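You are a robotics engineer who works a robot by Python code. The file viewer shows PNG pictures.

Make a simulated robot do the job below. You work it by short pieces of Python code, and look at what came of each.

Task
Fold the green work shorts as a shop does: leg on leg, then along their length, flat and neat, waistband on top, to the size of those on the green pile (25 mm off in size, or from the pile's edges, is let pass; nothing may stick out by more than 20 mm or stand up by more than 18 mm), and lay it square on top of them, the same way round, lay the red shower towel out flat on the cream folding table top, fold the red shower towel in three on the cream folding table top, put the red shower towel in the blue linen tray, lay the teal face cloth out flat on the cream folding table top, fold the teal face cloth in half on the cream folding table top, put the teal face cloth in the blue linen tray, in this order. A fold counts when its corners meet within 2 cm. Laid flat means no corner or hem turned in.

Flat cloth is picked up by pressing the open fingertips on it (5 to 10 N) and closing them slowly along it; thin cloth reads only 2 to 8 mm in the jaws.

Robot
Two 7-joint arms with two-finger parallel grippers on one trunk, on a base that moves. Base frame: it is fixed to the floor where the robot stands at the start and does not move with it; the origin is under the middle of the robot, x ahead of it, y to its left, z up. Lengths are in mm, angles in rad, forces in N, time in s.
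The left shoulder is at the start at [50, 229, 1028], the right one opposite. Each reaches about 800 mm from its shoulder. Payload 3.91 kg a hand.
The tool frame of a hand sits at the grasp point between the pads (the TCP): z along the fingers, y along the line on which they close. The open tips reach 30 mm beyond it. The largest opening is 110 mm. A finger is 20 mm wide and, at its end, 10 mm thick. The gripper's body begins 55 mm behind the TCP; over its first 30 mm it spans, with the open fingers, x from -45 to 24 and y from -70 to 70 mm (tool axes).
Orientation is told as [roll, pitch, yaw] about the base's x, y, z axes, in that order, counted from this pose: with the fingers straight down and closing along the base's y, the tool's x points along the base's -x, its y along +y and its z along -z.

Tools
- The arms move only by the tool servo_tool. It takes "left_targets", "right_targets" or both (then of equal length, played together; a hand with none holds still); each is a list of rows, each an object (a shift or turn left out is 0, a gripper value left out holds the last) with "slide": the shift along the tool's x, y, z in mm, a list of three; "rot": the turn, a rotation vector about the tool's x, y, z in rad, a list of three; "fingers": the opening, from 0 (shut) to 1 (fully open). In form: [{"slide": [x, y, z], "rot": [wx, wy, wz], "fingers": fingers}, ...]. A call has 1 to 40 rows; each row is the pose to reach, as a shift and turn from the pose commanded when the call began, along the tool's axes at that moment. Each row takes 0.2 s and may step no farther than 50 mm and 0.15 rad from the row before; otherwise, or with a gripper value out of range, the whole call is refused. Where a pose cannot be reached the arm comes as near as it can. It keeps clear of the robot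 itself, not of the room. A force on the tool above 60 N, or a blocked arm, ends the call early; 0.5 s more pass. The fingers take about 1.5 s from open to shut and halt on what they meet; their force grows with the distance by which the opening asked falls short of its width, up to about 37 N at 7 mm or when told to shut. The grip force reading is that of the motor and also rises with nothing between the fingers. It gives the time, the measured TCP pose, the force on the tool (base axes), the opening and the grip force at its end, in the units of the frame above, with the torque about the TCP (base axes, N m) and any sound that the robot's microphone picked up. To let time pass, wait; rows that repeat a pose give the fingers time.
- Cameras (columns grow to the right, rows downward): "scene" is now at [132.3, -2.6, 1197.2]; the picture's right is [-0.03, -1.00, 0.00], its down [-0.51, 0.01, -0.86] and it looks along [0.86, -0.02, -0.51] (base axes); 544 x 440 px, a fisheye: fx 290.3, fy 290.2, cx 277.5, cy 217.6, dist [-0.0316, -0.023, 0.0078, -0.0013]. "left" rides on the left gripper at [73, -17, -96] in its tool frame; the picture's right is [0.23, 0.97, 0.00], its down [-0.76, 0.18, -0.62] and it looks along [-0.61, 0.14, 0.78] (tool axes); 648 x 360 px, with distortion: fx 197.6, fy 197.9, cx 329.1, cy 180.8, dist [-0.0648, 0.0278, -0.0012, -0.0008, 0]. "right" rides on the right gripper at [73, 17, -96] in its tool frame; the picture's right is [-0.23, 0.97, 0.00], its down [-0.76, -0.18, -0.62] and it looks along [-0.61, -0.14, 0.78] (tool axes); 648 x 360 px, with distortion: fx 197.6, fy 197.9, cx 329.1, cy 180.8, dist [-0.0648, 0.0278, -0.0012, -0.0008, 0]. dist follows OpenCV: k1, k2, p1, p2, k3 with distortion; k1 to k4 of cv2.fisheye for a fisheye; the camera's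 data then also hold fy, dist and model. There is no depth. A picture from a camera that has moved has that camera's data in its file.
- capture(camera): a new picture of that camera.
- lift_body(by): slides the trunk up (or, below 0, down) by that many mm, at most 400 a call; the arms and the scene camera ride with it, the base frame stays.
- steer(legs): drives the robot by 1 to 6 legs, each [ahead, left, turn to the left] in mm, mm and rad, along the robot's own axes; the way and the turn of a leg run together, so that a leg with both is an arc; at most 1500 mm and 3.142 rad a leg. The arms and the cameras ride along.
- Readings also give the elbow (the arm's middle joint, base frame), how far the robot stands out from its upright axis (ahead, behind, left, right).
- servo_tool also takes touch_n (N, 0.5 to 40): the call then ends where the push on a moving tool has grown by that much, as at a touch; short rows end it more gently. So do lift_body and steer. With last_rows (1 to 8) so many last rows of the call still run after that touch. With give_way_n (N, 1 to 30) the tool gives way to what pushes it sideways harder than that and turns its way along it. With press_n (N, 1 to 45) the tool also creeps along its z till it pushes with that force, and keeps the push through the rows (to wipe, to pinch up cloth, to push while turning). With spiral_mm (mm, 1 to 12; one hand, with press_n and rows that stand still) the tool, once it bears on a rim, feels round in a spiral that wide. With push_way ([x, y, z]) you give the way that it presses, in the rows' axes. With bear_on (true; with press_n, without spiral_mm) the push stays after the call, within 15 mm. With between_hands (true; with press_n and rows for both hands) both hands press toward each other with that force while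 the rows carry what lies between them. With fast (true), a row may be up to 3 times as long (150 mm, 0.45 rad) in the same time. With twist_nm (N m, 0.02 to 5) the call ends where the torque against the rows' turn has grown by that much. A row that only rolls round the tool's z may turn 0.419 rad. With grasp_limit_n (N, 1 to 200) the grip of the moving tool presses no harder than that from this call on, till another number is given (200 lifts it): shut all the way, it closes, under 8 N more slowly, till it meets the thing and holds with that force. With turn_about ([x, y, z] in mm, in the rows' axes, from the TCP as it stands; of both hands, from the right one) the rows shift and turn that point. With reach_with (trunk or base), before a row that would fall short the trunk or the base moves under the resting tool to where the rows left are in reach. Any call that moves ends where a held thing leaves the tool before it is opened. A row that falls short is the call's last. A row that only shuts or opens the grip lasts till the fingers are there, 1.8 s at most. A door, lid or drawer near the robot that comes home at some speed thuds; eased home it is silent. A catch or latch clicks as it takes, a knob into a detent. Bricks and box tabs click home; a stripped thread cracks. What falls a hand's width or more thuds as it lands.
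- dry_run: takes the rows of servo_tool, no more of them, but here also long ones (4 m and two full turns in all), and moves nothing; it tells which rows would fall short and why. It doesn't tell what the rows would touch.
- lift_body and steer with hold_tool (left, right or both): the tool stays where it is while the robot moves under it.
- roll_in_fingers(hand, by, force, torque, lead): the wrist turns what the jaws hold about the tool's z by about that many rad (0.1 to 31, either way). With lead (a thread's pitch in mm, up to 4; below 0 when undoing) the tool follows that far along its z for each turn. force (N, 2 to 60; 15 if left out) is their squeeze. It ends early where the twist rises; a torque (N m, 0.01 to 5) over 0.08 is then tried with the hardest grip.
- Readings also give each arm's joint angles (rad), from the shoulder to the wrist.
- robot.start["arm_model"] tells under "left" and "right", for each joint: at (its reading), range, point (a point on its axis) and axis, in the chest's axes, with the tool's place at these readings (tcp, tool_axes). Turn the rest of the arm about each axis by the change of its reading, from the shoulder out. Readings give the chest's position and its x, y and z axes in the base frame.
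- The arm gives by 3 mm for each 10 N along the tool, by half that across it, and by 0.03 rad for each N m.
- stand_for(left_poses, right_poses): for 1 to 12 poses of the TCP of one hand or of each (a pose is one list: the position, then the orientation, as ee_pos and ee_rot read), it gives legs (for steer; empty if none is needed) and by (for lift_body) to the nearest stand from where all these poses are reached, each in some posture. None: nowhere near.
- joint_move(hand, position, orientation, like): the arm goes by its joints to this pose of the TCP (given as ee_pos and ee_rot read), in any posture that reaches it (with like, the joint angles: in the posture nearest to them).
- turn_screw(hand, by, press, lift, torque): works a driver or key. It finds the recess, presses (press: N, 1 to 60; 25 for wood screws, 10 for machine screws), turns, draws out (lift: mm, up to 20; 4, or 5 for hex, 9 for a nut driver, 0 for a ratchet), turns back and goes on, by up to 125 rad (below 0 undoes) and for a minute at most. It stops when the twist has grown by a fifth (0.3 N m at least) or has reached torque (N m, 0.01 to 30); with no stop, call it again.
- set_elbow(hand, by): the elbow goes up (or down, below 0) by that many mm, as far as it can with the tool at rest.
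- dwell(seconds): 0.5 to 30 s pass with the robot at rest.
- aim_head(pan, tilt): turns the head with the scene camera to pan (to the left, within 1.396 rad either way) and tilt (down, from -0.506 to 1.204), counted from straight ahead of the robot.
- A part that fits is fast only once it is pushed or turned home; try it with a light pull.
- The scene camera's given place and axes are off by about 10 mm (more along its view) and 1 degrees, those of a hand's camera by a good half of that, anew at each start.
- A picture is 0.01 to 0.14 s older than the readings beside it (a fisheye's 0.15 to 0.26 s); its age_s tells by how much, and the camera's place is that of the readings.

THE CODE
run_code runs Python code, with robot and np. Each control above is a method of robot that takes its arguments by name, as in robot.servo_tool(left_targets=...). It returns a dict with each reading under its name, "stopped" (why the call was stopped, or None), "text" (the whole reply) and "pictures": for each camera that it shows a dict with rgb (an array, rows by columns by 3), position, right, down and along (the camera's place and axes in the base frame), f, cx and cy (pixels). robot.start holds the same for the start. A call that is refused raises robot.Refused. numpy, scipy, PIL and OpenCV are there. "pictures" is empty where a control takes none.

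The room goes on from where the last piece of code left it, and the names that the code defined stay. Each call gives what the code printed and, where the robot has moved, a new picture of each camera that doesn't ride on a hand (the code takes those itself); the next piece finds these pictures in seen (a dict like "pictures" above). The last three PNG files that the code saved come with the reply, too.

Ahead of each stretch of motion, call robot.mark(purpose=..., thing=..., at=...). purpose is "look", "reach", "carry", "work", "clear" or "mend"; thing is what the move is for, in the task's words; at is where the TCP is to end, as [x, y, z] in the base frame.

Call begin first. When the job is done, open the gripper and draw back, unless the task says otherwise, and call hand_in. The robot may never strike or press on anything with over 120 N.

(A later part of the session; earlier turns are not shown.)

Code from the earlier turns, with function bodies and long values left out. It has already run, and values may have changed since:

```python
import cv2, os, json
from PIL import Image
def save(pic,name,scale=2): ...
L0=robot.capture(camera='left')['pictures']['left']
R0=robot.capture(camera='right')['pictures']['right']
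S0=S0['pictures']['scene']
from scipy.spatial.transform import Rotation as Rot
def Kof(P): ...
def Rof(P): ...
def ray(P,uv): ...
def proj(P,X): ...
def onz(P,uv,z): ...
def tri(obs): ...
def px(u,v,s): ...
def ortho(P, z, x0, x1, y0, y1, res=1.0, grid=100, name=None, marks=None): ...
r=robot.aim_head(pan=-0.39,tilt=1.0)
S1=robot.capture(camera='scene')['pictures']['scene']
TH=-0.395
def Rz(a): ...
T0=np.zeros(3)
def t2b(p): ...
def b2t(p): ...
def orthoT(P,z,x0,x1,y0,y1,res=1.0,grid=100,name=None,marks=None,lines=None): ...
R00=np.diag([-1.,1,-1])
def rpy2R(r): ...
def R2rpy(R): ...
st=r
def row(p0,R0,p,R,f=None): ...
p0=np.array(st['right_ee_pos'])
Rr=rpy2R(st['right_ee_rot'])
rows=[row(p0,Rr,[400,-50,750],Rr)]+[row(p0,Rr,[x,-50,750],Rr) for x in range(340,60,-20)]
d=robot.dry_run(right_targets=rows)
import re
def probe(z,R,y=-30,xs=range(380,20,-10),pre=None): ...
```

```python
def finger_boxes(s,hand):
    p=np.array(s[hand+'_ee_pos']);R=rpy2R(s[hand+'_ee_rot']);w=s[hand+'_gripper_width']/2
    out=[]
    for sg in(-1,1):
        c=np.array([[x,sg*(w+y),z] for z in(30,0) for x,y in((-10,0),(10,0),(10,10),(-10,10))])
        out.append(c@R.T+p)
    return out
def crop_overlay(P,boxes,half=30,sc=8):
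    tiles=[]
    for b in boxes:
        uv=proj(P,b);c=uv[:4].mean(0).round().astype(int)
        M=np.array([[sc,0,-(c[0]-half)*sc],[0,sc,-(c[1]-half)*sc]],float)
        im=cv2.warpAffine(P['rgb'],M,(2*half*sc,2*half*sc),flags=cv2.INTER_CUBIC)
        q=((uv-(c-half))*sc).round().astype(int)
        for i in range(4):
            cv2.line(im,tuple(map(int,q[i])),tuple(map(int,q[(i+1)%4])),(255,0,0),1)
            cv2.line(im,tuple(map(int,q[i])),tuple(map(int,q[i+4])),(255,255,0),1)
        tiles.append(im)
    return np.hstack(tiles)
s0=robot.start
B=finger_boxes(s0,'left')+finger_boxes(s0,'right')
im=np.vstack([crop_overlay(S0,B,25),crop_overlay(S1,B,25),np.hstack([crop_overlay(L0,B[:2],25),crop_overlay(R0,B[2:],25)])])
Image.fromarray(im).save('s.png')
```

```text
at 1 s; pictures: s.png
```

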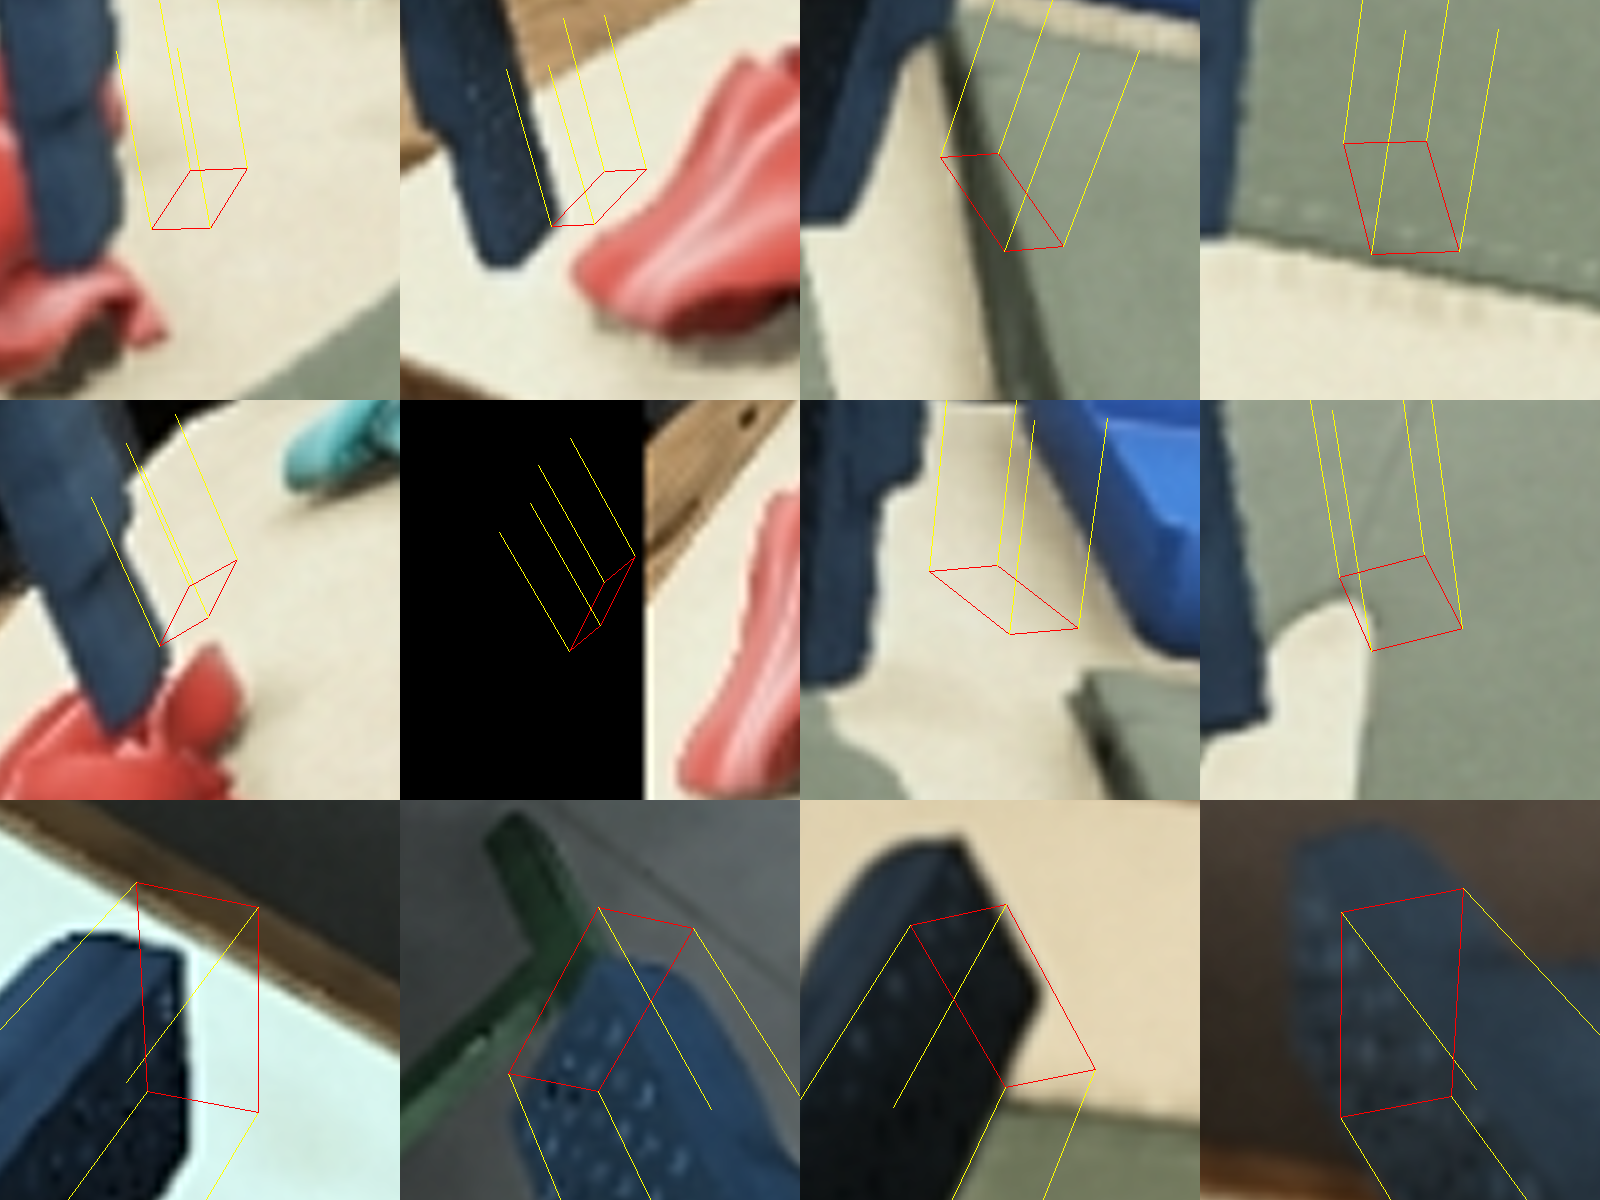

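```python
from scipy.optimize import least_squares
S0['cam']='scene';S1['cam']='scene';L0['cam']='left';R0['cam']='right'
CAL={'scene':np.zeros(6),'left':np.zeros(6),'right':np.zeros(6)}
def cal(P,c=None):
    c=CAL[P['cam']] if c is None else c
    Q=dict(P);R=Rof(P)
    Q['position']=np.array(P['position'])+c[3:]@R
    Rn=Rot.from_rotvec(c[:3]).as_matrix()@R
    Q['right'],Q['down'],Q['along']=Rn
    return Q
def tip(s,hand,sg,x,y=0):
    p=np.array(s[hand+'_ee_pos']);R=rpy2R(s[hand+'_ee_rot']);w=s[hand+'_gripper_width']/2
    return p+R@np.array([x,sg*(w+y),30])
FIX=[] # (P,uv,X,sigma_px)
def addrel(P,X,model,obs,sig): FIX.append((P,proj(P,X)[0]+(np.array(obs)-model)/8.,X,sig))
addrel(L0,tip(s0,'left',-1,10),(258,907),(184,952),1);addrel(L0,tip(s0,'left',-1,-10),(258,1112),(188,1155),1)
addrel(L0,tip(s0,'left',1,10),(598,907),(600,957),1);addrel(L0,tip(s0,'left',1,-10),(509,1074),(510,1115),1)
addrel(R0,tip(s0,'right',-1,10),(1006,904),(961,836),1);addrel(R0,tip(s0,'right',-1,-10),(1095,1069),(1042,992),1)
addrel(R0,tip(s0,'right',1,10),(1341,912),(1292,845),1.5);addrel(R0,tip(s0,'right',1,-10),(1341,1117),(1292,1040),1.5)
addrel(S0,tip(s0,'left',-1,10,5),(181,228),(71,267),3);addrel(S0,tip(s0,'left',1,10,5),(573,225),(499,266),3)
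FIX+=[(S0,px(1267,769,3),tip(s0,'right',-1,10,5),4),(S0,px(926,791,3),tip(s0,'right',1,10,5),4),
      (S1,px(926,197,3),tip(s0,'right',-1,10,5),4),(S1,px(566,274,3),tip(s0,'right',1,10,5),4)]
# free points: name -> (dz over table or None / 'floor', [(P,uv)])
PTS={'lo':(4,[(S0,px(520,688,3)),(L0,px(637,425,2)),(S1,px(230,389,3))]),
 'ro':(4,[(S0,px(1272,848,3)),(R0,px(497,365,2)),(S1,px(996,336,3))]),
 'ri':(3,[(L0,px(349,281,2)),(R0,px(717,391,2)),(S1,px(607,343,3))]),
 'li':(3,[(S0,px(815,762,3)),(S1,px(516,351,3))]),
 'pile':(None,[(S0,px(1626,917,3)),(R0,px(123,292,2)),(S1,px(1405,404,3))]),
 'tray':(0,[(R0,px(150,459,2)),(S1,px(1384,249,3))]),
 'leg':('floor',[(S0,px(385,1040,3)),(L0,px(788,292,2)),(R0,px(955,232,2)),(S1,px(233,812,3))]),
 'mop':('floor',[(S0,px(180,997,3)),(L0,px(923,323,2)),(R0,px(1148,191,2)),(S1,px(60,878,3))])}
def edgepts(P,seeds,n=6):
    # refine cream/brown boundary along image columns near seeds
    out=[];g=P['rgb'].astype(float).mean(2)
    for u,v in seeds:
        u=int(round(u));v=int(round(v));col=g[v-n:v+n+1,u-1:u+2].mean(1);d=np.abs(np.diff(col));i=int(d.argmax())
        lo=max(i-1,0);w=d[lo:i+2];out.append((u,v-n+.5+(w*np.arange(lo,lo+len(w))).sum()/w.sum()))
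    return out
EDGE=[(S1,edgepts(S1,[px(*a,3) for a in[(60,513),(300,474),(600,449),(900,445),(1200,461),(1450,488)]])),
 (S0,edgepts(S0,[px(*a,3) for a in[(200,671),(450,765),(800,867),(1100,934),(1400,985),(1600,995)]])),
 (L0,edgepts(L0,[px(*a,2) for a in[(100,30),(250,121),(400,210),(600,321),(700,375)]])),
 (R0,edgepts(R0,[px(*a,2) for a in[(50,208),(250,238),(450,270),(700,309),(1100,362)]]))]
def BA(verbose=True,zt_prior=None):
    names=list(PTS);x0=[*CAL['scene'],*CAL['left'],*CAL['right'],800,-0.395,485]
    for n in names:
        P,uv=PTS[n][1][0];x0+=list(onz(cal(P),uv,0 if PTS[n][0]=='floor' else 800)[0])
    def res(x,show=False):
        C={'scene':x[:6],'left':x[6:12],'right':x[12:18]};zt,th,d=x[18:21];o=[]
        for k,s in(('scene',1),('left',.6),('right',.6)): o+=list(C[k][:3]/(0.015*s))+list(C[k][3:]/(np.array([8,8,14])*s))
        if zt_prior: o.append((zt-zt_prior[0])/zt_prior[1])
        for P,uv,X,sg in FIX:
            e=proj(cal(P,C[P['cam']]),X)[0]-uv;o+=list(e/sg)
            if show: print('fix',P['cam'],e.round(1))
        for i,n in enumerate(names):
            X=x[21+3*i:24+3*i];dz=PTS[n][0]
            if dz=='floor': o.append((X[2]-5)/6)
            elif dz is not None: o.append((X[2]-zt-dz)/2)
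            E=[]
            for P,uv in PTS[n][1]:
                e=proj(cal(P,C[P['cam']]),X)[0]-uv;o+=list(e/1.2);E.append(e.round(1).tolist())
            if show: print(n,b2t(X).round(1),E)
        for P,uvs in EDGE:
            X=onz(cal(P,C[P['cam']]),uvs,zt);e=X[:,0]*np.cos(th)+X[:,1]*np.sin(th)-d;o+=list(e/3)
            if show: print('edge',P['cam'],e.round(1))
        return np.array(o)
    s=least_squares(res,x0,loss='soft_l1',x_scale='jac');x=s.x
    if verbose: res(x,True)
    cov=np.linalg.inv(s.jac.T@s.jac)
    for i,k in enumerate(CAL): CAL[k]=x[6*i:6*i+6].copy();print(k,np.degrees(CAL[k][:3]).round(2),CAL[k][3:].round(1))
    print('table z,th,d',x[18:21].round(4),'sd',np.sqrt(np.diag(cov))[18:21].round(4))
    return x
x=BA()
```

```text
fix left [-0.2 -0.6]
fix left [0.4 0.6]
fix left [ 0.  -0.9]
fix left [-0.3  1. ]
fix right [-0.  -1.1]
fix right [1.  0.7]
fix right [-0.5 -0.5]
fix right [-0.3  1.3]
fix scene [-0.5 -1.5]
fix scene [-0.7 -1. ]
fix scene [1.7 1.1]
fix scene [3.6 0.9]
fix scene [1.1 0.1]
fix scene [ 1.9 -1.3]
lo [608.5 495.5 800.1] [[0.4, 0.5], [-0.1, 0.4], [-0.5, 0.1]]
ro [ 606.4 -134.4  799.9] [[-0.3, 0.2], [-2.8, -0.1], [-1.2, -0.2]]
ri [602.3 141.5 799.2] [[0.1, 0.3], [0.3, -0.5], [0.4, -0.1]]
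li [604.2 214.4 798.9] [[0.3, 0.6], [-0.5, -0.6]]
pile [ 555.1 -473.3  819.4] [[0.2, 0.6], [-0.1, 0.2], [-0.3, -0.2]]
tray [ 884.4 -660.2  796. ] [[-0.2, 0.3], [-0.6, 0.6]]
leg [540.8 990.4   4.4] [[0.2, -0.2], [-0.2, -0.0], [0.7, -0.6], [0.3, -0.4]]
mop [ 348.4 1464.7    4.6] [[0.2, 0.0], [-0.7, -0.2], [0.5, 0.2], [-0.1, 0.2]]
edge scene [ 0.5  0.9  0.5  1.1 -6.6  0.2]
edge scene [-2.3  1.1 -3.3  1.7  0.9 -0.3]
edge left [ 0.8  0.9  0.5  0.6 -0.1]
edge right [ 0.  -0.8 -0.3 -0.7 -0.2]
scene [-0.2  -1.81 -0.79] [ 12.8  -0.3 -13.6]
left [-0.09  0.47 -0.25] [ 4.  -4.8  7.8]
right [ 0.07 -0.57  0.47] [ 3.1  6.5 -0.7]
table z,th,d [ 7.96034e+02 -3.98000e-01  4.94298e+02] sd [4.2375 0.0045 3.1668]
at 1 s; pictures: none, as the robot has not moved
```

```python
TH=-0.398;ZT=796
orthoT(cal(S1),ZT+3,450,1200,-700,1100,1.1,name='s.png');
def probe2(z,ang,tilt=0.8):
    # right hand points at the trunk axis from bearing ang
    R=Rz(ang)@rpy2R([0,tilt,0]);u=np.array([np.cos(ang),np.sin(ang),0])
    rs=[330]+list(range(260,20,-8))
    rows=[row(p0,Rr,[400,-150,900],Rr)]+[row(p0,Rr,u*q+[0,0,z],R) for q in rs]
    t=robot.dry_run(right_targets=rows)['text'];m=re.search(r'\(row (\d+): ([^;]*); short by ([\d.]+)',t)
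    if not m: return t
    i=int(m.group(1));return ([0]+rs)[i-1]+float(m.group(3)),m.group(2)
for z in (850,780,700,620):
    for a in (0,-0.4,-0.8,-1.2): print(z,a,probe2(z,a))
```

```text
850 0 (134.0, "the arm would meet the robot's body")
850 -0.4 (168.0, "the arm would meet the robot's body")
850 -0.8 (248.0, 'joint 4 at its end (1 is at the shoulder)')
850 -1.2 (315.0, 'joint 4 at its end (1 is at the shoulder)')
780 0 (134.0, "the arm would meet the robot's body")
780 -0.4 (168.0, "the arm would meet the robot's body")
780 -0.8 (213.0, 'joint 4 at its end (1 is at the shoulder)')
780 -1.2 (287.0, 'joint 4 at its end (1 is at the shoulder)')
700 0 (133.0, "the arm would meet the robot's body")
700 -0.4 (167.0, "the arm would meet the robot's body")
700 -0.8 (204.0, "the arm would meet the robot's body")
700 -1.2 (205.0, 'joint 4 at its end (1 is at the shoulder)')
620 0 (189.0, "the arm would meet the robot's body")
620 -0.4 (228.0, "the arm would meet the robot's body")
620 -0.8 (251.0, "the arm would meet the robot's body")
620 -1.2 (266.0, "the arm would meet the robot's body")
at 1 s; pictures: scene, s.png
```

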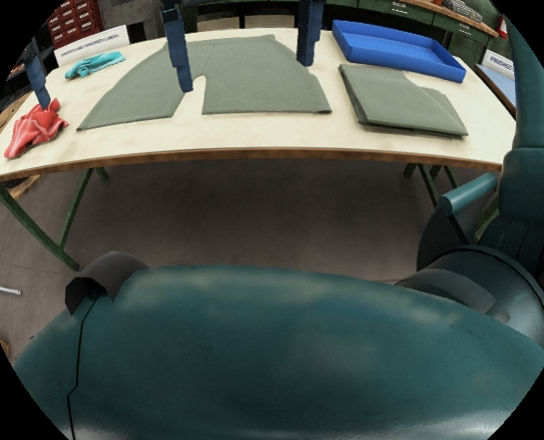

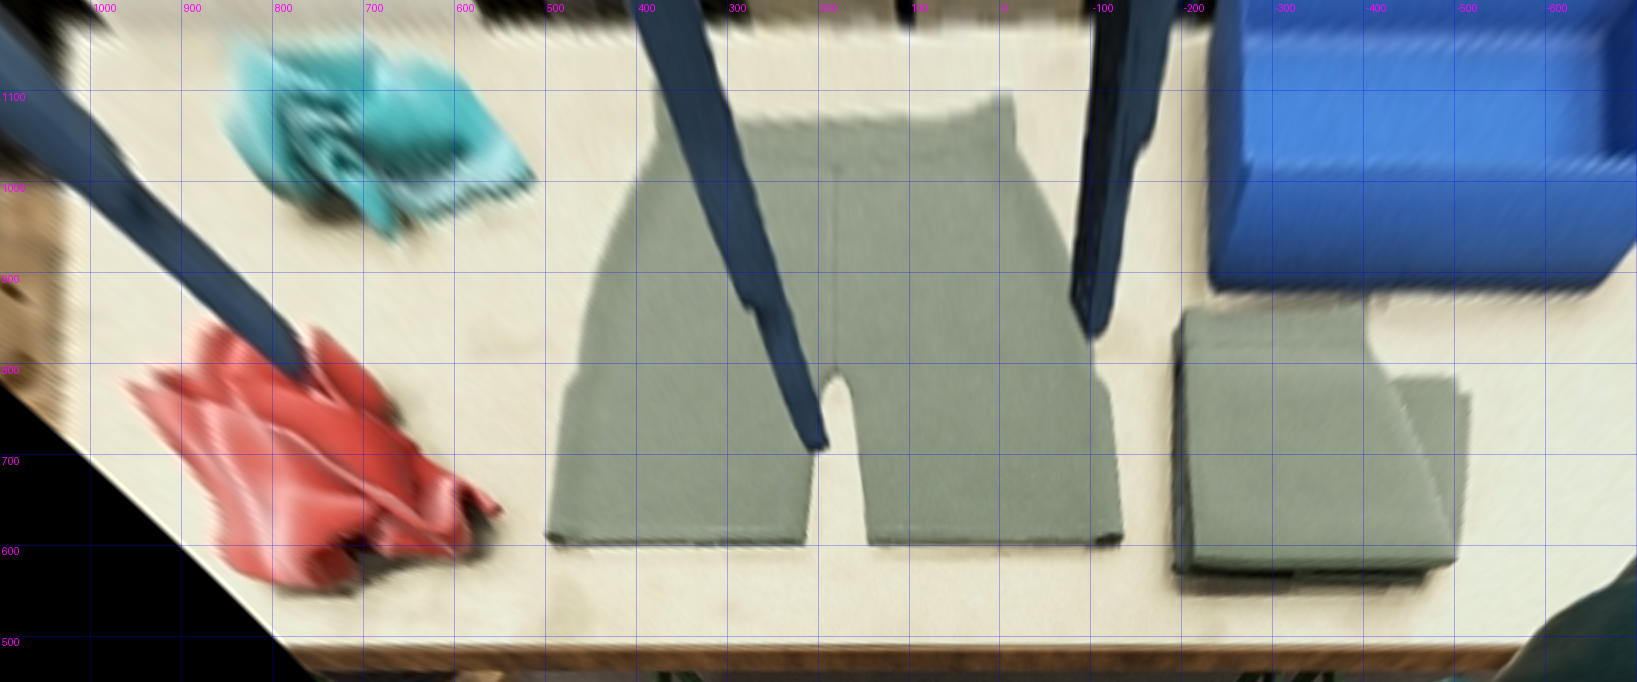

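```python
def probe3(z,y,tilt=0.9):
    R=rpy2R([0,tilt,0])
    rs=[300]+list(range(220,-60,-8))
    rows=[row(p0,Rr,[380,-150,900],Rr,0)]+[row(p0,Rr,[q,y,z],R,0) for q in rs]
    t=robot.dry_run(right_targets=rows)['text'];m=re.search(r'\(row (\d+): ([^;]*); short by ([\d.]+)',t)
    if not m: return t
    i=int(m.group(1));return round(([0]+rs)[i-1]+float(m.group(3))-30),m.group(2)[:28]
for z in (850,780,700):
    print(z,[(y,probe3(z,y)) for y in (0,-60,-90,-110,-130,-150,-170,-200,-230)])
```

```text
850 [(0, (105, 'the arm would meet the robot')), (-60, (105, 'the arm would meet the robot')), (-90, (104, 'the arm would meet the robot')), (-110, (104, 'the arm would meet the robot')), (-130, (104, 'the arm would meet the robot')), (-150, (104, 'the arm would meet the robot')), (-170, (104, 'the arm would meet the robot')), (-200, (103, 'the arm would meet the robot')), (-230, (90, 'joint 4 at its end (1 is at '))]
780 [(0, (105, 'the arm would meet the robot')), (-60, (104, 'the arm would meet the robot')), (-90, (104, 'the arm would meet the robot')), (-110, (104, 'the arm would meet the robot')), (-130, (103, 'the arm would meet the robot')), (-150, (103, 'the arm would meet the robot')), (-170, (103, 'the arm would meet the robot')), (-200, (103, 'the arm would meet the robot')), (-230, (81, 'the arm would meet the robot'))]
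700 [(0, (104, 'the arm would meet the robot')), (-60, (104, 'the arm would meet the robot')), (-90, (103, 'the arm would meet the robot')), (-110, (103, 'the arm would meet the robot')), (-130, (103, 'the arm would meet the robot')), (-150, (103, 'the arm would meet the robot')), (-170, (103, 'the arm would meet the robot')), (-200, (103, 'the arm would meet the robot')), (-230, (81, 'the arm would meet the robot'))]
at 1 s; pictures: scene
```

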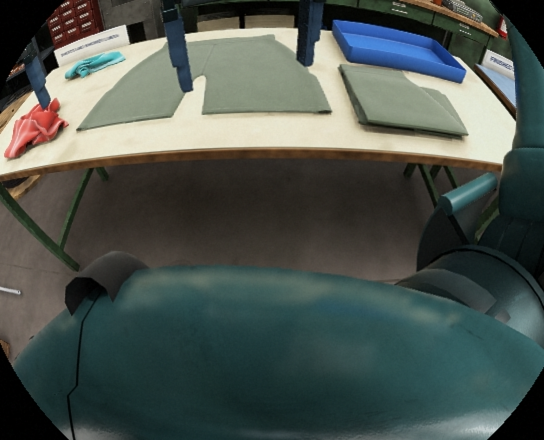

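```python
from scipy.spatial.transform import Slerp
from scipy.interpolate import PchipInterpolator
ST={'s':st}
def upd(r):
    if 'left_ee_pos' in r: ST['s']=r
    return r
def TR(yaw=0,fwd=0,side=0):
    "tool orientation in table axes: fwd>0 fingers lean away from robot; side>0 fingers lean to +y"
    return Rot.from_rotvec([side,0,0]).as_matrix()@Rot.from_rotvec([0,-fwd,0]).as_matrix()@Rz(yaw)@R00
def cur(h):
    s=ST['s'];return b2t(s[h+'_ee_pos']),Rz(-TH)@rpy2R(s[h+'_ee_rot'])
def tipof(p,R): return np.array(p)+30*R[:,2]
def TCP(tipxy,hgt,R): return np.array([tipxy[0],tipxy[1],ZT+hgt])-30*R[:,2]
def base():
    x,y,h=ST['s']['robot x, y, heading'];p=b2t([x,y,0]);return np.array([p[0],p[1],h-TH])
def show(r=None):
    s=ST['s'] if r is None else r
    print('t',s['time'],'stopped',s['stopped'],'base',base().round(3),'chest z',s['chest position'][2])
    for h in('left','right'):
        p,R=cur(h);t=tipof(p,R)
        print(' ',h,'tip',(t-[0,0,ZT]).round(1),'zax',R[:,2].round(2),'yax',R[:,1].round(2),'w',s[h+'_gripper_width'],'gf',s[h+'_gripper_force'],'F',(np.array(s[h+'_force'])@Rz(TH)).round(1),'elb',b2t(s[h+'_elbow']).round(0),'q',np.round(s[h+'_joint angles'],2))
    ex=[k for k in s if k not in robot.start and k!='pictures']
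    for k in ex: print('  ',k,':',s[k])
def interp(h,wps,n=None,step=40,rstep=0.13,start=None,ease=True):
    "wps: list of (p,R,f); returns function of u in 0..1 and the row count needed"
    p0,R0=cur(h) if start is None else start
    f0=ST['s'][h+'_gripper_width']/110
    P=[p0]+[np.array(w[0],float) for w in wps];Rs=[R0]+[w[1] for w in wps]
    F=[FCMD[h]]
    for w in wps: F.append(F[-1] if len(w)<3 or w[2] is None else w[2])
    cost=[max(np.linalg.norm(P[i+1]-P[i])/step,Rot.from_matrix(Rs[i].T@Rs[i+1]).magnitude()/rstep,0.3) for i in range(len(wps))]
    return P,Rs,F,cost
FCMD={'left':1.0,'right':1.0}
def plan(L=None,R=None,step=38,rstep=0.11,hold=0,starts={}):
    W={h:w for h,w in(('left',L),('right',R)) if w}
    D={h:interp(h,w,step=step,rstep=rstep,start=starts.get(h)) for h,w in W.items()}
    same=len({len(w) for w in W.values()})==1
    if same:
        c=np.max([D[h][3] for h in D],axis=0);T={h:np.r_[0,np.cumsum(c)] for h in D}
    else: T={h:np.r_[0,np.cumsum(D[h][3])] for h in D}
    n=max(1,int(np.ceil(max(t[-1] for t in T.values()))))
    while True:
        u=np.arange(1,n+1)/n
        if n>=4: u=0.65*u+0.35*(0.5-0.5*np.cos(np.pi*u))
        out={};ok=True
        for h in D:
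            P,Rs,F,_=D[h];t=T[h]/T[h][-1];uu=np.clip(u,0,1)
            pp=PchipInterpolator(t,np.array(P))(uu);rr=Slerp(t,Rot.from_matrix(Rs))(uu);ff=np.interp(uu,t,F)
            pa=np.vstack([P[0],pp]);ra=Rot.concatenate([Rot.from_matrix(Rs[:1]),rr])
            if np.linalg.norm(np.diff(pa,axis=0),axis=1).max()>min(49,step*1.3) or (ra[:-1].inv()*ra[1:]).magnitude().max()>0.145: ok=False
            chg=max(F)-min(F)>1e-6
            out[h]=[(pp[i],rr[i].as_matrix(),ff[i] if chg else None) for i in range(n)]
            out[h]+=[out[h][-1]]*hold
        if ok: return out
        n+=1
def torows(h,poses,start=None):
    p0,R0=cur(h) if start is None else start
    return [row(p0,R0,p,R,None if f is None else min(1,max(0,f))) for p,R,f in poses]
def dry(L=None,R=None,stand=None,dz=0):
    "waypoints as seen from another stand (x,y,heading in table frame)"
    b=base();a={}
    for h,w in(('left',L),('right',R)):
        if not w: continue
        ps=[]
        for q in w:
            p,Rm=np.array(q[0],float),q[1]
            if stand is not None:
                M=Rz(b[2]-stand[2]);p=M@(p-[stand[0],stand[1],0])+[b[0],b[1],0];Rm=M@Rm
            ps.append((p-[0,0,dz],Rm,None))
        a[h+'_targets']=torows(h,ps)
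    return robot.dry_run(**a)['text']
def go(L=None,R=None,step=38,rstep=0.11,hold=0,check=True,quiet=False,**kw):
    pl=plan(L,R,step,rstep,hold);n=len(next(iter(pl.values())))
    if check and n<=40:
        t=robot.dry_run(**{h+'_targets':torows(h,pl[h]) for h in pl})['text']
        if 'short' in t: print('NOT MOVED:',t);raise RuntimeError('dry run')
    for i in range(0,n,40):
        r=upd(robot.servo_tool(**{h+'_targets':torows(h,pl[h][i:i+40]) for h in pl},**kw))
        for h in pl:
            f=pl[h][i:i+40][-1][2]
            if f is not None: FCMD[h]=f
        if r['stopped']: break
    if not quiet: show()
    return r
def mark(purpose,thing,p): robot.mark(purpose=purpose,thing=thing,at=[float(v) for v in t2b(p)])
def snap(c):
    P=robot.capture(camera=c)['pictures'][c];P['cam']=c;P['state']=ST['s'];return P
def drive(x,y,hd=0,**kw):
    b=base();d=Rz(-b[2])@np.array([x-b[0],y-b[1],0]);a=hd-b[2]
    if abs(a)>1e-4:  # arc: turn the chord back by half the turn
        d=Rz(-a/2)@d*(a/2)/np.sin(a/2)
    r=upd(robot.steer(legs=[[float(d[0]),float(d[1]),float(a)]],**kw));return r
print(base())
A=(340,300,0);Bs=(340,20,0)
Rf=TR(fwd=0.45);Rn=TR()
Lw=(np.array([760,620,1050.]),TR(fwd=0.2))
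for dz in(0,80):
    print(dz,'near grasp',dry(L=[Lw]*2,R=[(TCP((630,470),120,Rn),Rn),(TCP((630,470),0,Rn),Rn)],stand=A,dz=dz))
    print(dz,'both',dry(L=[Lw,Lw,Lw,(TCP((1035,360),80,Rf),Rf),(TCP((1035,360),0,Rf),Rf)],R=[(TCP((630,470),120,Rn),Rn),(TCP((630,470),0,Rn),Rn)]+[(TCP((660,270),130,Rn),Rn)]*3,stand=A,dz=dz))
    Rf2=TR(fwd=0.45,side=0.4);Rn2=TR(side=0.5)
    print(dz,'end',dry(L=[(TCP((1035,55),90,Rf),Rf),(TCP((1035,0),10,Rf2),Rf2)],R=[(TCP((630,0),190,Rn),Rn),(TCP((630,-110),10,Rn2),Rn2)],stand=Bs,dz=dz))
```

```text
[1.44560336 0.17387042 0.4       ]
0 near grasp every row is in reach
0 both every row is in reach
0 end left hand would fall short: row 2 (row 2: joint 2 at its end (1 is at the shoulder); short by 47.0 mm and 0.175 rad; no clear posture reaches the last pose from here; it does with the base 100.0 mm ahead and 0.0 to the left; it does with the tool turned by [-0.332, -0.279, -0.297] rad about the base axes; with reach_with the robot looks for a place from which the rows are in reach)
80 near grasp every row is in reach
80 both every row is in reach
80 end left hand would fall short: row 2 (row 2: the arm is stretched; short by 53.0 mm and 0.192 rad; no clear posture reaches the last pose from here; it does with the base 100.0 mm ahead and 0.0 to the left; with reach_with the robot looks for a place from which the rows are in reach)
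at 1 s; pictures: scene
```

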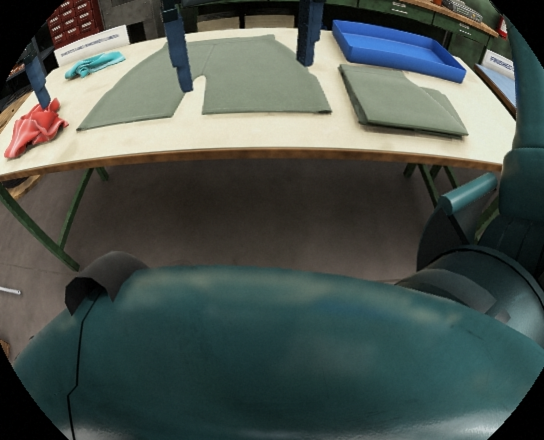

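```python
for dz in (0,60):
  for Bs in((340,-40,0),(350,-60,0),(350,-120,0)):
    for fw,sd in((0.5,0.0),(0.5,0.25),(0.6,0.35),(0.6,0.5)):
        Rf2=TR(fwd=fw,side=sd)
        t=dry(L=[(TCP((1035,55),90,Rf),Rf),(TCP((1035,0),10,Rf2),Rf2)],R=[(TCP((630,0),190,Rn),Rn),(TCP((630,-110),10,Rn2),Rn2)],stand=Bs,dz=dz)
        print(dz,Bs,fw,sd,t[:130])
for A in((350,300,0),(350,260,0),(350,220,0),(350,180,0)):
    print(A,dry(L=[Lw,Lw,Lw,(TCP((1035,360),80,Rf),Rf),(TCP((1035,360),0,Rf),Rf)],R=[(TCP((630,470),120,Rn),Rn),(TCP((630,470),0,Rn),Rn)]+[(TCP((660,270),130,Rn),Rn)]*3,stand=A)[:200])
```

```text
0 (340, -40, 0) 0.5 0.0 every row is in reach
0 (340, -40, 0) 0.5 0.25 every row is in reach
0 (340, -40, 0) 0.6 0.35 every row is in reach
0 (340, -40, 0) 0.6 0.5 every row is in reach
0 (350, -60, 0) 0.5 0.0 every row is in reach
0 (350, -60, 0) 0.5 0.25 every row is in reach
0 (350, -60, 0) 0.6 0.35 every row is in reach
0 (350, -60, 0) 0.6 0.5 every row is in reach
0 (350, -120, 0) 0.5 0.0 every row is in reach
0 (350, -120, 0) 0.5 0.25 every row is in reach
0 (350, -120, 0) 0.6 0.35 every row is in reach
0 (350, -120, 0) 0.6 0.5 every row is in reach
60 (340, -40, 0) 0.5 0.0 every row is in reach
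60 (340, -40, 0) 0.5 0.25 every row is in reach
60 (340, -40, 0) 0.6 0.35 every row is in reach
60 (340, -40, 0) 0.6 0.5 every row is in reach
60 (350, -60, 0) 0.5 0.0 every row is in reach
60 (350, -60, 0) 0.5 0.25 every row is in reach
60 (350, -60, 0) 0.6 0.35 every row is in reach
60 (350, -60, 0) 0.6 0.5 every row is in reach
60 (350, -120, 0) 0.5 0.0 every row is in reach
60 (350, -120, 0) 0.5 0.25 every row is in reach
60 (350, -120, 0) 0.6 0.35 every row is in reach
60 (350, -120, 0) 0.6 0.5 every row is in reach
(350, 300, 0) every row is in reach
(350, 260, 0) every row is in reach
(350, 220, 0) right hand would fall short: row 1, 2 (row 1: the arm would meet the robot's body; short by 60.0 mm and 0.0 rad; another posture of the arm reaches the last pose; with reach_with the robot looks for a
(350, 180, 0) right hand would fall short: row 1, 2, 3 (row 1: joint 2 at its end (1 is at the shoulder); short by 84.0 mm and 0.0 rad; another posture of the arm reaches the last pose; with reach_with the robot lo
at 1 s; pictures: scene
```

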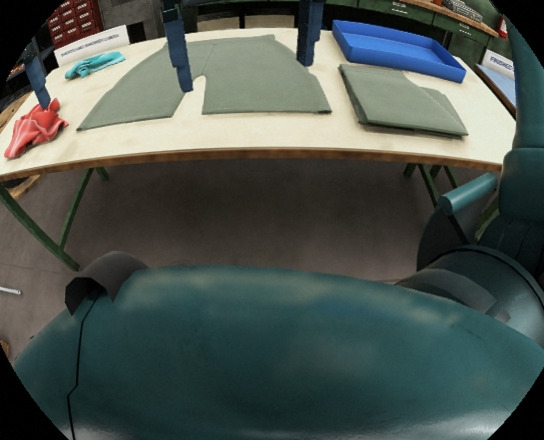

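```python
mark('reach','green work shorts',[785,464,1067])
r=drive(340,280,0);show()
r=upd(robot.aim_head(pan=0.0,tilt=0.85))
S2=snap('scene');L2=snap('left');R2=snap('right')
orthoT(cal(S2),ZT+3,450,1200,-600,1100,1.1,name='s.png');
save(L2,'l.png');save(R2,'r.png')
```

```text
t 4.1 stopped None base [3.44851e+02 2.86662e+02 1.00000e-03] chest z 1028.5
  left tip [786.5 469.8 241.9] zax [-0. -0. -1.] yax [ 0.  1. -0.] w 110.0 gf 0.0 F [ 0.3 -0.1 -0.4] elb [ 583.  686. 1208.] q [ 2.37  0.64 -1.95  1.59  2.19 -1.7   0.86]
  right tip [680.3 165.9 236.6] zax [ 0.    0.01 -1.  ] yax [0.   1.   0.01] w 110.0 gf 0.0 F [-0.1 -0.  -0.2] elb [ 588. -117. 1203.] q [ 2.32  0.66 -1.66  1.95 -0.88  1.69 -1.83]
at 5 s; pictures: scene, s.png, l.png, r.png
```

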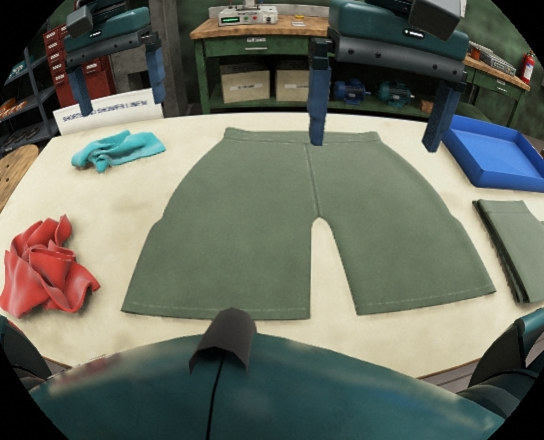

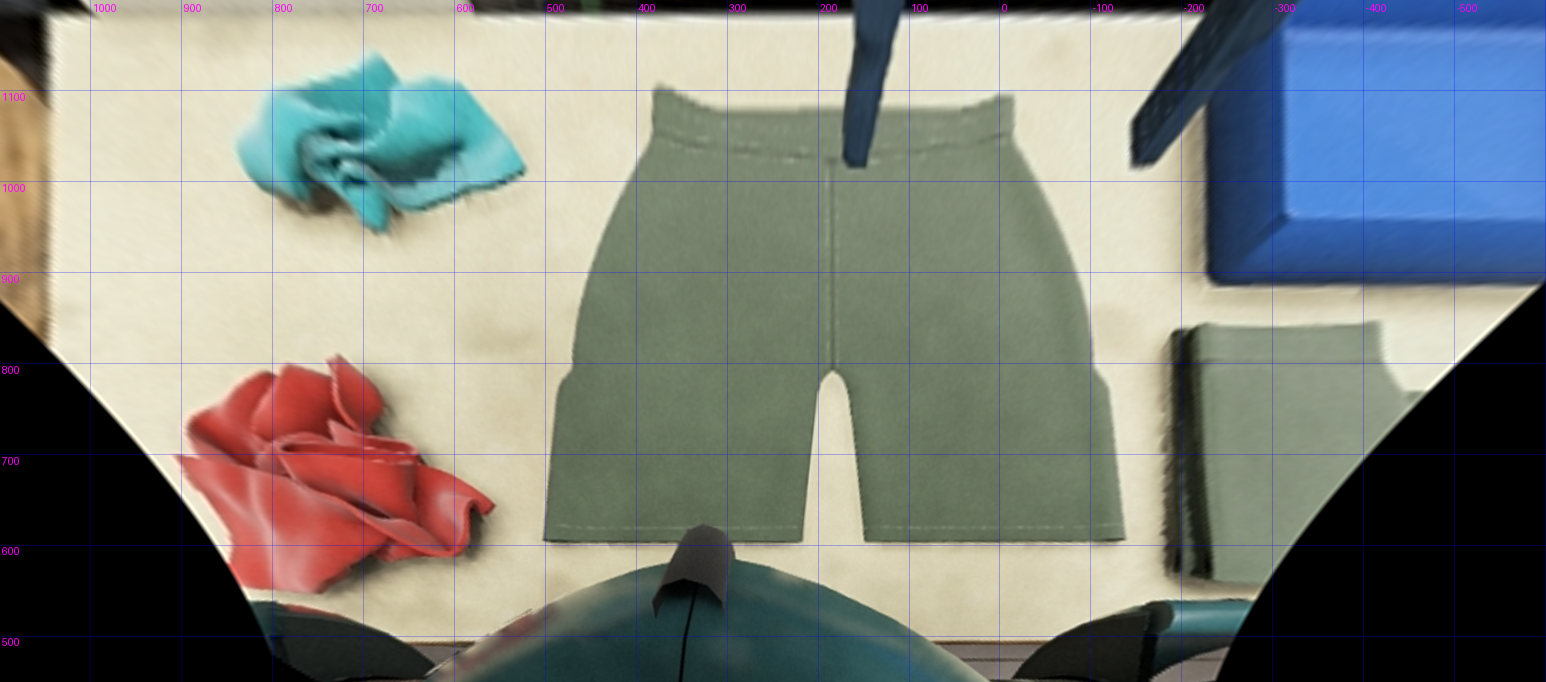

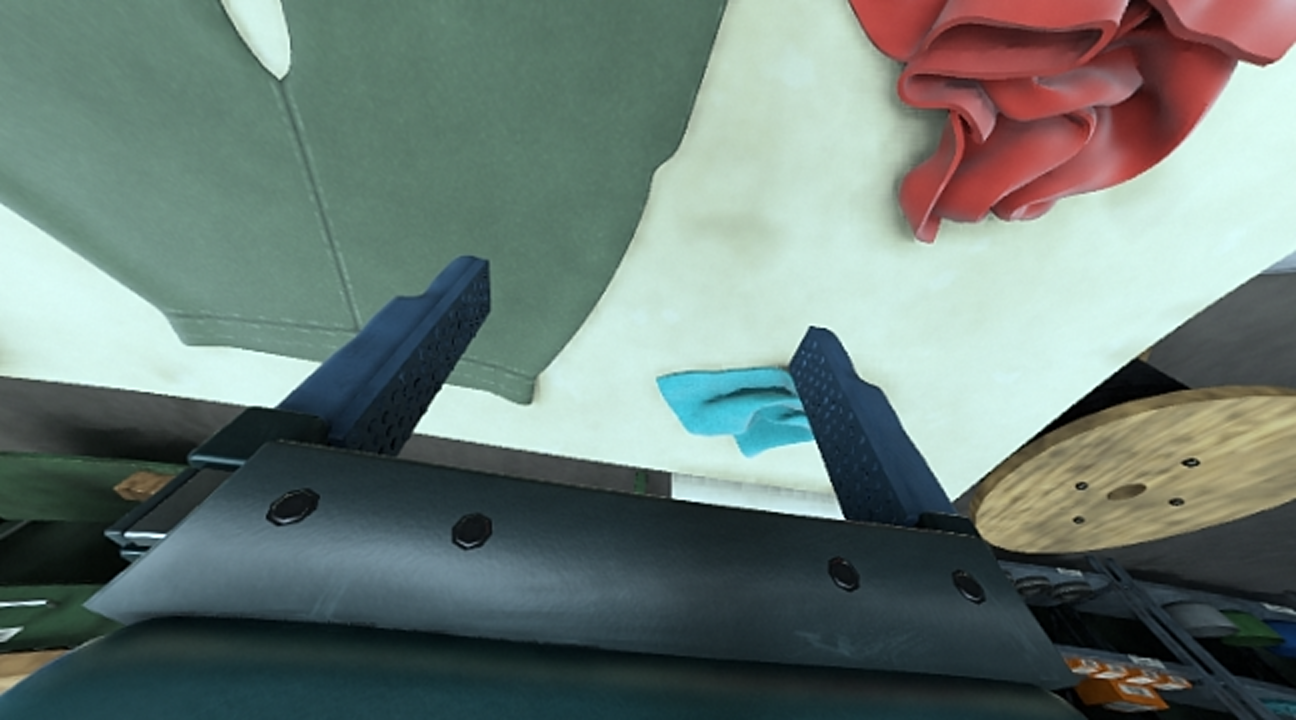

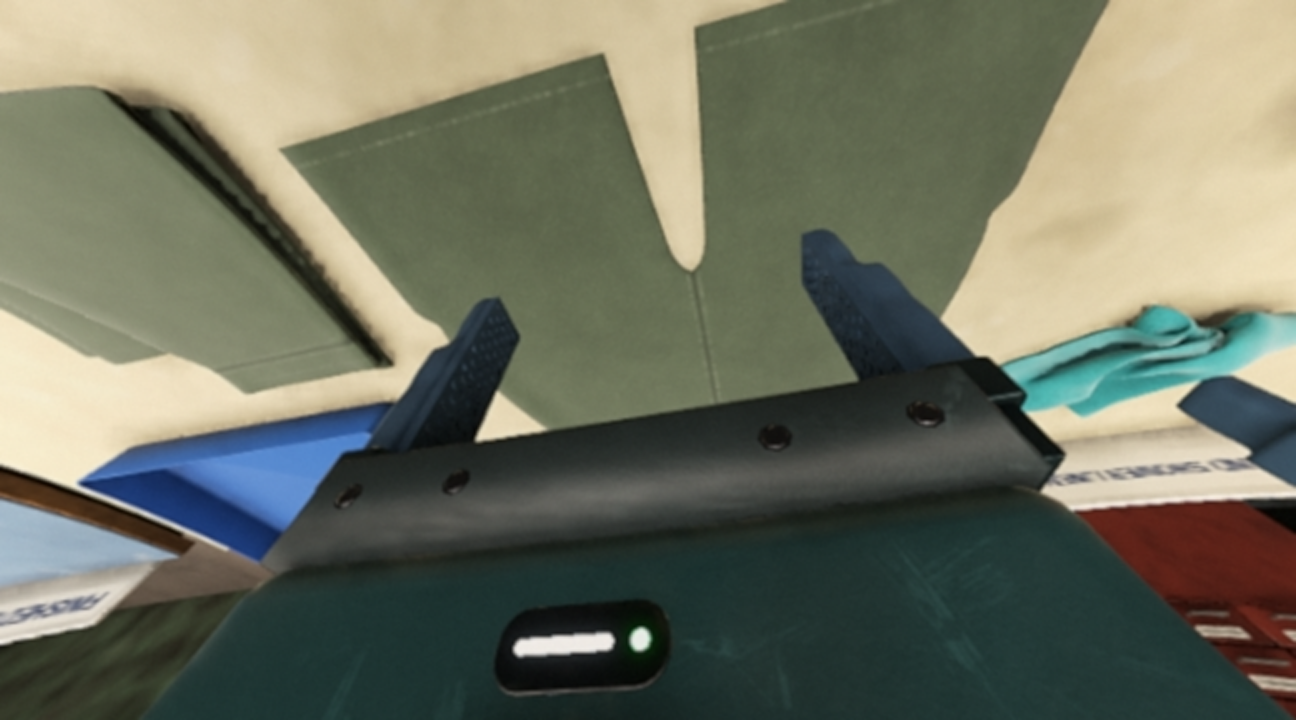

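```python
save(S2,'s.png',3)
orthoT(cal(L2),ZT+3,450,1200,-600,1100,1.1,name='l.png');
orthoT(cal(R2),ZT+3,450,1200,-600,1100,1.1,name='r.png');
```

```text
at 5 s; pictures: s.png, l.png, r.png
```

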